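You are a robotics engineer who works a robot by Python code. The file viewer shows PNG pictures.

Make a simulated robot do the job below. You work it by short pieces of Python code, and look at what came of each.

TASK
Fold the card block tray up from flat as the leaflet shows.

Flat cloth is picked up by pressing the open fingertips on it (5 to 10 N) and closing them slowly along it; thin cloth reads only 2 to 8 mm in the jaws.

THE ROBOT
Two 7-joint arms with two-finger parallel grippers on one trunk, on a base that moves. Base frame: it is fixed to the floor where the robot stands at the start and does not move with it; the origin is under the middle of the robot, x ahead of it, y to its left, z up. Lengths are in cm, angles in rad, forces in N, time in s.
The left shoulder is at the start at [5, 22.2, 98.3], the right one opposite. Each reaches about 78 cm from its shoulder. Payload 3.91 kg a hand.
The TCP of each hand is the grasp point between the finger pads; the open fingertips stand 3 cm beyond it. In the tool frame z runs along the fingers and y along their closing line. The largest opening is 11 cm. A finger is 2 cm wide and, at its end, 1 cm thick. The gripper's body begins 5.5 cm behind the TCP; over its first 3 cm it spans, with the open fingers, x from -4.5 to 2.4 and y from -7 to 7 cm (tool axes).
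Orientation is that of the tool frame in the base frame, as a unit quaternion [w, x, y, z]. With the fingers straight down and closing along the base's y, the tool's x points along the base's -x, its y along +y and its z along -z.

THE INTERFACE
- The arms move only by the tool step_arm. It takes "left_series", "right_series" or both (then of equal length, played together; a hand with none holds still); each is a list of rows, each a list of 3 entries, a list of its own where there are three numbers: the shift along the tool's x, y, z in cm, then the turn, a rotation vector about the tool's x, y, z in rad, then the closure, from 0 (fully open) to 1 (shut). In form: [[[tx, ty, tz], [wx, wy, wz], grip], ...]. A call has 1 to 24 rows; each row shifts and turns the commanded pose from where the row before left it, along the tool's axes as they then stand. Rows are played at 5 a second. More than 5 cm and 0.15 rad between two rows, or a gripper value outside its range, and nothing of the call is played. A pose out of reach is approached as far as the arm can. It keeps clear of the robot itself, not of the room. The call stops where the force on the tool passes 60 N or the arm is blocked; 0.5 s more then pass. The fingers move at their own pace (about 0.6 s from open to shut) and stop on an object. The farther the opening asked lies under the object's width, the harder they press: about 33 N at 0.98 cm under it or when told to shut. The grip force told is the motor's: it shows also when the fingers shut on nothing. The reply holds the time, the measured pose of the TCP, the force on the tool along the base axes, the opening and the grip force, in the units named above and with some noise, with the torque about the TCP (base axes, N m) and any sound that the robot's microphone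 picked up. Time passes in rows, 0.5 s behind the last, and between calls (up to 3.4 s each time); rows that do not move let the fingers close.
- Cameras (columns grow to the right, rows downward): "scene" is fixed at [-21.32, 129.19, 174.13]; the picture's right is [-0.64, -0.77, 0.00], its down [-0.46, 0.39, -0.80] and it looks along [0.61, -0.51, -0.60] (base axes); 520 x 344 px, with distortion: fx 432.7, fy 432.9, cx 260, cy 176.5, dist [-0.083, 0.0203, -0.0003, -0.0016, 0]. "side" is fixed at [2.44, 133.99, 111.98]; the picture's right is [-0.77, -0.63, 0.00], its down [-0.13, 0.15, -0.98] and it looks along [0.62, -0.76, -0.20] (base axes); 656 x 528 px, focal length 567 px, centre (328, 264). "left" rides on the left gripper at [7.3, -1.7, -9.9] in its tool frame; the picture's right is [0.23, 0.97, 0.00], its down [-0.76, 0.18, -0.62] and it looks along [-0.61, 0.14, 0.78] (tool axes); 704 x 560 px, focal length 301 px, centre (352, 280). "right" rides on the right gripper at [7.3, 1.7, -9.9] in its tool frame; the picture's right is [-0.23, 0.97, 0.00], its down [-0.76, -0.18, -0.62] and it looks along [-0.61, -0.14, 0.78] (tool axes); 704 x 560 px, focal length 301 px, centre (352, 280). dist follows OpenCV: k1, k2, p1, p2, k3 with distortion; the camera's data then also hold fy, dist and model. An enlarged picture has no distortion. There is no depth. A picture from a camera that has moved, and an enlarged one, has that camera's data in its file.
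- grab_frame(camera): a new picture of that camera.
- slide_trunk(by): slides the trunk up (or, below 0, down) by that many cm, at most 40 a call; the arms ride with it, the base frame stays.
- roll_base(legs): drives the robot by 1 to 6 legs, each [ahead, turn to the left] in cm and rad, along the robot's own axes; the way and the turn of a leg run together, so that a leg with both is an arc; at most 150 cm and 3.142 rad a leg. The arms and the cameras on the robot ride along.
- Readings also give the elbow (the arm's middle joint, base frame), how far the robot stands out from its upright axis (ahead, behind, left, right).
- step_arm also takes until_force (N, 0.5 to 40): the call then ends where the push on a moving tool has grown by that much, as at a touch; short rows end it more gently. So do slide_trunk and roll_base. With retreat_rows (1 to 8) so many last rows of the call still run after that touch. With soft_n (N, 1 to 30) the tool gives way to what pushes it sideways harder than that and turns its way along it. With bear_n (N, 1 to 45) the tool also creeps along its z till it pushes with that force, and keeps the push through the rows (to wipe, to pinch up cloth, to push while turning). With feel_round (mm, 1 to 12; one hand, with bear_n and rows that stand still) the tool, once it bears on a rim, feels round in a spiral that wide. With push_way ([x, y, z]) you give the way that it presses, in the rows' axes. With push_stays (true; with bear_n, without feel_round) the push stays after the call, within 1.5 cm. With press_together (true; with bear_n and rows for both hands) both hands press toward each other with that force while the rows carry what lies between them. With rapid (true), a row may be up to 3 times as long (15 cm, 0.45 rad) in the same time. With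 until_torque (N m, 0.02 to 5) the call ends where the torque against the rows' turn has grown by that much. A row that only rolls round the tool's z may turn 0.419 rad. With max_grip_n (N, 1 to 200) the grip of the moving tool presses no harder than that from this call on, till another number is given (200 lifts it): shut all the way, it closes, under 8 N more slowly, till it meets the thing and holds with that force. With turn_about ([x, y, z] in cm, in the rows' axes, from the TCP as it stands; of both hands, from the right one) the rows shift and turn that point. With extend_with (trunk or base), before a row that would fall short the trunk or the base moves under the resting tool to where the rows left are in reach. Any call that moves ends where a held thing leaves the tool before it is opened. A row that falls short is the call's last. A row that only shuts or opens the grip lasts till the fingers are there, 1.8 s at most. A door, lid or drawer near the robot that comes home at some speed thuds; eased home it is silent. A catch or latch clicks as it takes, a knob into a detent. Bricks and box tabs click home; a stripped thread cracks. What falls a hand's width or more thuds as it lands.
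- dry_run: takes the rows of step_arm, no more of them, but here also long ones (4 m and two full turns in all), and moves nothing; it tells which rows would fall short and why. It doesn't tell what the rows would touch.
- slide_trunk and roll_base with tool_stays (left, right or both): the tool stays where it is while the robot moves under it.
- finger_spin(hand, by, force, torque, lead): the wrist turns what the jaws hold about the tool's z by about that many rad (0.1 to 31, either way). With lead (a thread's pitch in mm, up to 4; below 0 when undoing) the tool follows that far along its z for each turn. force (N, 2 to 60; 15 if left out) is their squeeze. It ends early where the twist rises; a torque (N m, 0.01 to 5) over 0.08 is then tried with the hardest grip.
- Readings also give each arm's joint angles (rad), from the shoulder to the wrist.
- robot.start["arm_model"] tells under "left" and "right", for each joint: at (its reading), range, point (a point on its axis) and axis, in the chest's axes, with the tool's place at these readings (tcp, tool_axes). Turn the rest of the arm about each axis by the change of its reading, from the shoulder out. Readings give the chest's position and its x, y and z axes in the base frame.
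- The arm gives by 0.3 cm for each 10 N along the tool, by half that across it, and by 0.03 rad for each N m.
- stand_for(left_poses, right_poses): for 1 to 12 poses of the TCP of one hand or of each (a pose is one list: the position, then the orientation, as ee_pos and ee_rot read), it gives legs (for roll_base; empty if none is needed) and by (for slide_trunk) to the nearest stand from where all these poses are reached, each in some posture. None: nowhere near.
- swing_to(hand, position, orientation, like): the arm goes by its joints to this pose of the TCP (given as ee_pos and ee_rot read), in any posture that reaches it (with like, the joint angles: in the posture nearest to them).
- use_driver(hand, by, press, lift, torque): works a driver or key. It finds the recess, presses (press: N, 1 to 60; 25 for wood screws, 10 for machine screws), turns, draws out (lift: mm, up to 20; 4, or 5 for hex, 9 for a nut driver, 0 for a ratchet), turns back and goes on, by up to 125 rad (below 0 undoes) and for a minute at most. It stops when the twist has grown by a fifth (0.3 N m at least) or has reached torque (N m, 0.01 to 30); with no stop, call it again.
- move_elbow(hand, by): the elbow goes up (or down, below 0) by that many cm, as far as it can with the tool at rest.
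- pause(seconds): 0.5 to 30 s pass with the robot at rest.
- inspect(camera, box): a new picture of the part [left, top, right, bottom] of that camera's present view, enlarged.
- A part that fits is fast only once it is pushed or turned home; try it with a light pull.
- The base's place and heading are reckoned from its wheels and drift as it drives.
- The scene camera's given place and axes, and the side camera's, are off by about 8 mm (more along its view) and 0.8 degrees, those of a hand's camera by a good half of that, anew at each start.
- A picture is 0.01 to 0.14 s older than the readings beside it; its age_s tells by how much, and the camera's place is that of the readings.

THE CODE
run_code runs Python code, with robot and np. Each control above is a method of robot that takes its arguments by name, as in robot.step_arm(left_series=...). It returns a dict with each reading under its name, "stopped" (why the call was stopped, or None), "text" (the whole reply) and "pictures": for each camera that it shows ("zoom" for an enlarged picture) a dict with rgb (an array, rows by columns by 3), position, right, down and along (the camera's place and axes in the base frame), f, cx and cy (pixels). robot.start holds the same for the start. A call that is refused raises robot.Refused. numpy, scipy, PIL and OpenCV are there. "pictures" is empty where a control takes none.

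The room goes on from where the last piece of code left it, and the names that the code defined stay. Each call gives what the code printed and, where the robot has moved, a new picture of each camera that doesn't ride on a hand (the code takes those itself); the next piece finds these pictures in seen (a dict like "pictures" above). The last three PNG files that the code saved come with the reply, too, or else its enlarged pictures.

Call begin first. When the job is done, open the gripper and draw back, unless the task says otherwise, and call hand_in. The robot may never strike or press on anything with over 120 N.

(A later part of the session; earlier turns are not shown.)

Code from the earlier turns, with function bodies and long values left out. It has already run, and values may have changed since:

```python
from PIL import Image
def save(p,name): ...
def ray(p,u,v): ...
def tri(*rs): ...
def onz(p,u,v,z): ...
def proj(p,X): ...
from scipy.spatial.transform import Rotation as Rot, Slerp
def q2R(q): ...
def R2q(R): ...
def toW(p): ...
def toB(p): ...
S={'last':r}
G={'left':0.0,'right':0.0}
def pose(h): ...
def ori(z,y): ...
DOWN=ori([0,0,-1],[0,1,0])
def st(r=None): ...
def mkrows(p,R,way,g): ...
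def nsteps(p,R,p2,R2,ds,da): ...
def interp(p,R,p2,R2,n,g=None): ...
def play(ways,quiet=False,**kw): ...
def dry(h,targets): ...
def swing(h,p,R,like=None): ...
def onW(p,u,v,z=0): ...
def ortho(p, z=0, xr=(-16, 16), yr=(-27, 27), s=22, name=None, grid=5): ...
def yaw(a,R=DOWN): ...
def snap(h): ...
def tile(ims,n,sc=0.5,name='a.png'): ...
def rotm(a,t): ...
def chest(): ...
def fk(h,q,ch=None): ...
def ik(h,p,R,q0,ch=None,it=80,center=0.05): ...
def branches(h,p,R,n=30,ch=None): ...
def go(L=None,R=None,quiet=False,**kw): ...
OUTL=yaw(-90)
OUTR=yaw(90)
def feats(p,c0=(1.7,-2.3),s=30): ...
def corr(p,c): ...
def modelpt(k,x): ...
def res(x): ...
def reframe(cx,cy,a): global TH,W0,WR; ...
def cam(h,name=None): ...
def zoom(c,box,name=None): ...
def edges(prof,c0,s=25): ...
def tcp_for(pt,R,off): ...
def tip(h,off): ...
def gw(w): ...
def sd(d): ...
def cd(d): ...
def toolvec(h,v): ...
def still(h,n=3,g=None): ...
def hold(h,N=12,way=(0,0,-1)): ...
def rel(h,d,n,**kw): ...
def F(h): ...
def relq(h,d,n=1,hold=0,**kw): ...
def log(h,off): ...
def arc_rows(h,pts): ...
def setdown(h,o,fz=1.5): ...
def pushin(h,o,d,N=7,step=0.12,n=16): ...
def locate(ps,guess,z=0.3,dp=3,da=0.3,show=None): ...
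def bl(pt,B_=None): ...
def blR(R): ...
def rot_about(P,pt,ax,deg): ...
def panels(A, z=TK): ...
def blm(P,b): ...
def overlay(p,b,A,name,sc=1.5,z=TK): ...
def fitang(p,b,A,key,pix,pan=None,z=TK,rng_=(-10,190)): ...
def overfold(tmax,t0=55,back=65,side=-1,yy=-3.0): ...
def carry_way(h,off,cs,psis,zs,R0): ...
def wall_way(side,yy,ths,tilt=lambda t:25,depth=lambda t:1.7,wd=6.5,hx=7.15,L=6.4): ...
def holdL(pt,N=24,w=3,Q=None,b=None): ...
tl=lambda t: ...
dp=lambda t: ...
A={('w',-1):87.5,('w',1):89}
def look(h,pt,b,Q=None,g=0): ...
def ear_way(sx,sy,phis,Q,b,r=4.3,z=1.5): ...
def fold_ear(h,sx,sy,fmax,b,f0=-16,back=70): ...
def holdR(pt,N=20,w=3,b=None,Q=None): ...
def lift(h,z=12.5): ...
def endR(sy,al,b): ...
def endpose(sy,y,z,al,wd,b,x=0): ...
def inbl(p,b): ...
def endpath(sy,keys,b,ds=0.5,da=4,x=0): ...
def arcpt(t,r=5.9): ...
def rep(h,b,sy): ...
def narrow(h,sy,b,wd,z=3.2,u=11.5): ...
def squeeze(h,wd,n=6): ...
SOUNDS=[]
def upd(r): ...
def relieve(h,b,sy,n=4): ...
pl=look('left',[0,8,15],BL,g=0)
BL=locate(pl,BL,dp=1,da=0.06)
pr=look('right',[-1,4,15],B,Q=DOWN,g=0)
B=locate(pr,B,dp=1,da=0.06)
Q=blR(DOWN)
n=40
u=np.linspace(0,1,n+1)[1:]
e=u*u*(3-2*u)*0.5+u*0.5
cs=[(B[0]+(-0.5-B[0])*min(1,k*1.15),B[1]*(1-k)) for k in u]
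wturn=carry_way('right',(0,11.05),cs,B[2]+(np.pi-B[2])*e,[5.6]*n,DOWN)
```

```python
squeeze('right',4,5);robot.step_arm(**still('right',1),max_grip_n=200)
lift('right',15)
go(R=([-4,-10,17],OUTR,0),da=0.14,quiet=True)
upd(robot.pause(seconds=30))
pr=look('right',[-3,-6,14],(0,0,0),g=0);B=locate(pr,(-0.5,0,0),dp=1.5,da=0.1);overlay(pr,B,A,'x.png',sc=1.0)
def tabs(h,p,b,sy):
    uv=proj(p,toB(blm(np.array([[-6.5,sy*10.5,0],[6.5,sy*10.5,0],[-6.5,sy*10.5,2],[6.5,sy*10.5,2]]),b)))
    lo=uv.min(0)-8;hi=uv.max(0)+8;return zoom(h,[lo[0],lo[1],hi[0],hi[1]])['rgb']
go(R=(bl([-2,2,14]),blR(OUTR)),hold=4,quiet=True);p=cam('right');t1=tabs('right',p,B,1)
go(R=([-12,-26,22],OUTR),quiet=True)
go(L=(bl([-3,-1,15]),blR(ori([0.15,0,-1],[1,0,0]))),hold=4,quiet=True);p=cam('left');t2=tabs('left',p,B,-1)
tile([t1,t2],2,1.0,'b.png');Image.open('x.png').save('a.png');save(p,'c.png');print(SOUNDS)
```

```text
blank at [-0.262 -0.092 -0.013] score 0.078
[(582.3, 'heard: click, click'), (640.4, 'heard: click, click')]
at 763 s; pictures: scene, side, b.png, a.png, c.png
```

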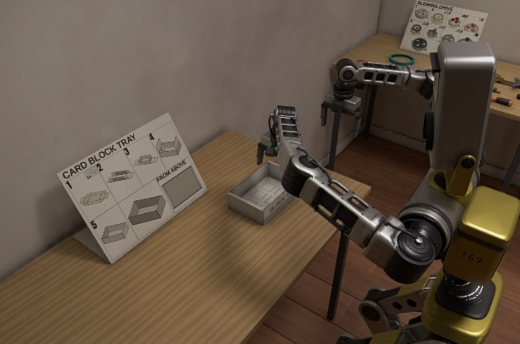

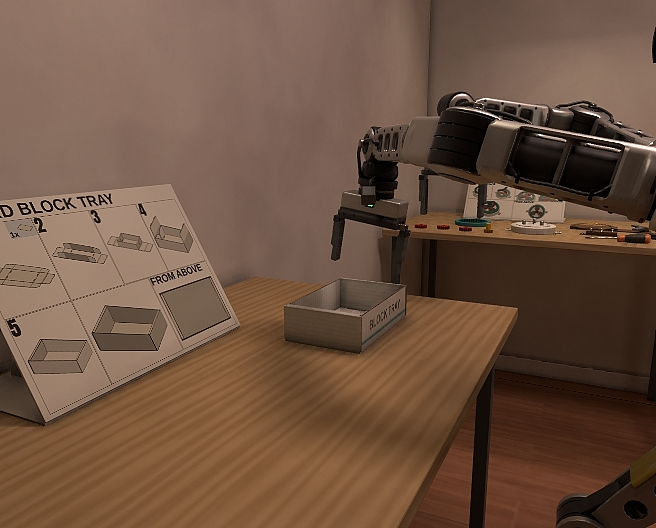

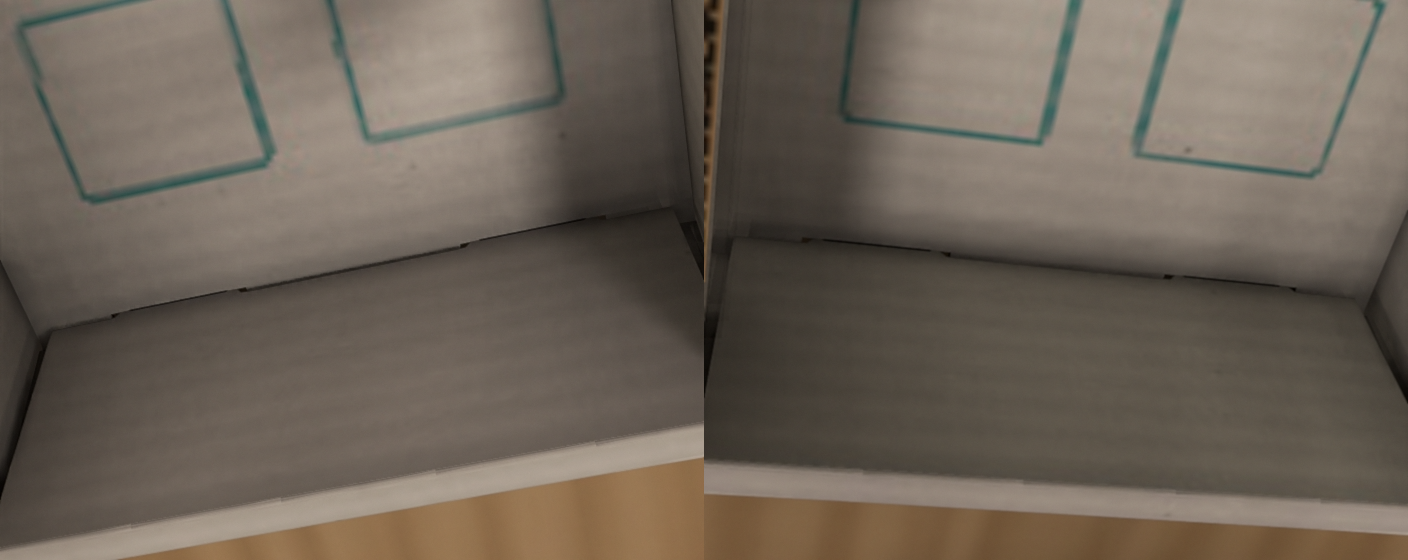

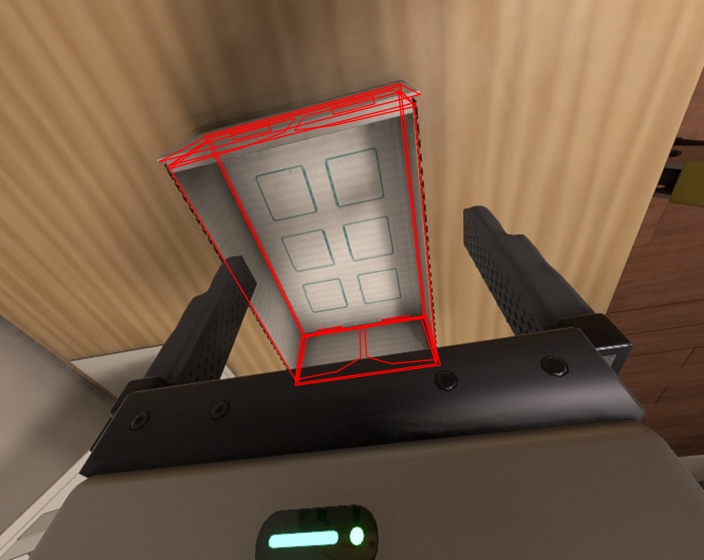

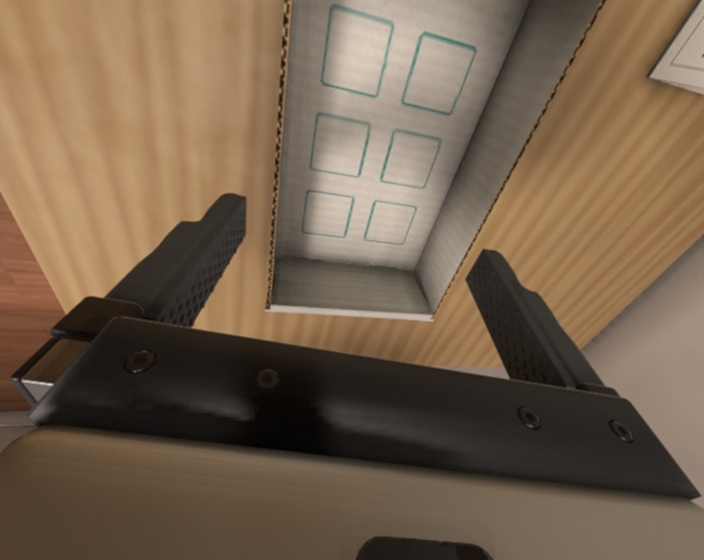

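```python
go(L=([-8,6,24],OUTL,0),quiet=True)
go(L=([-24,30,28],OUTL,0),R=([-24,-28,28],OUTR,0),hold=2)
upd(robot.pause(seconds=10))
zoom('side',[265,255,425,370],'a.png');zoom('scene',[205,140,325,240],'b.png');
```

```text
L p [-23.92  29.88  28.45] z [ 0.  0. -1.] y [1. 0. 0.] F [ 0.1 -1.2 -0.6] w 10.98 0.0 el [-42.  50.  36.]
R p [-23.64 -28.06  28.24] z [-0.  0. -1.] y [-1.   -0.01  0.  ] F [0.1 1.  0.1] w 10.97 0.1 el [-43. -47.  37.]
t 767.0 stopped None ["left joints allow a turn about the tool's z of: [2.269, -3.84]", "right joints allow a turn about the tool's z of: [3.84, -2.269]"]
at 777 s; pictures: scene, side, a.png, b.png
```

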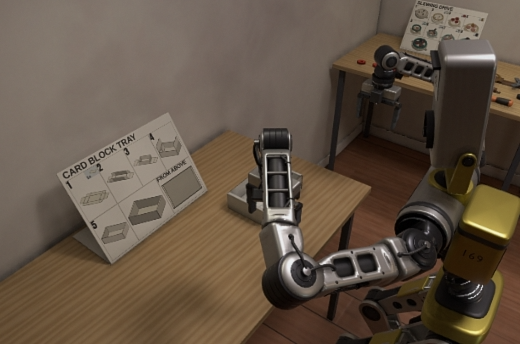

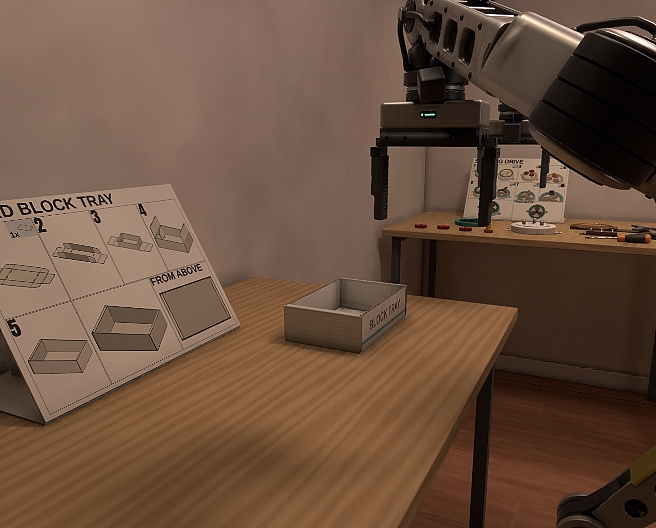

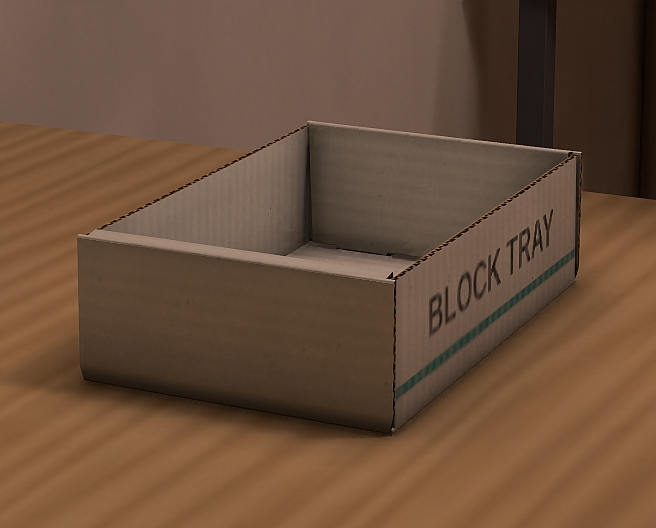

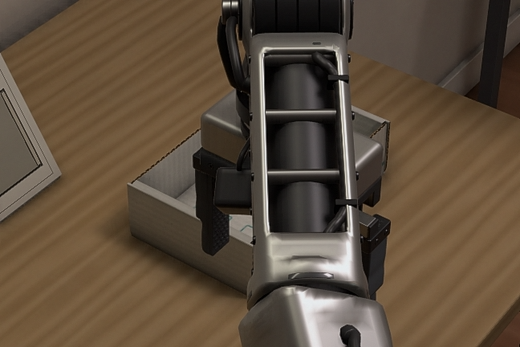

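Request:
hand_in()

```text
Handed in.
```

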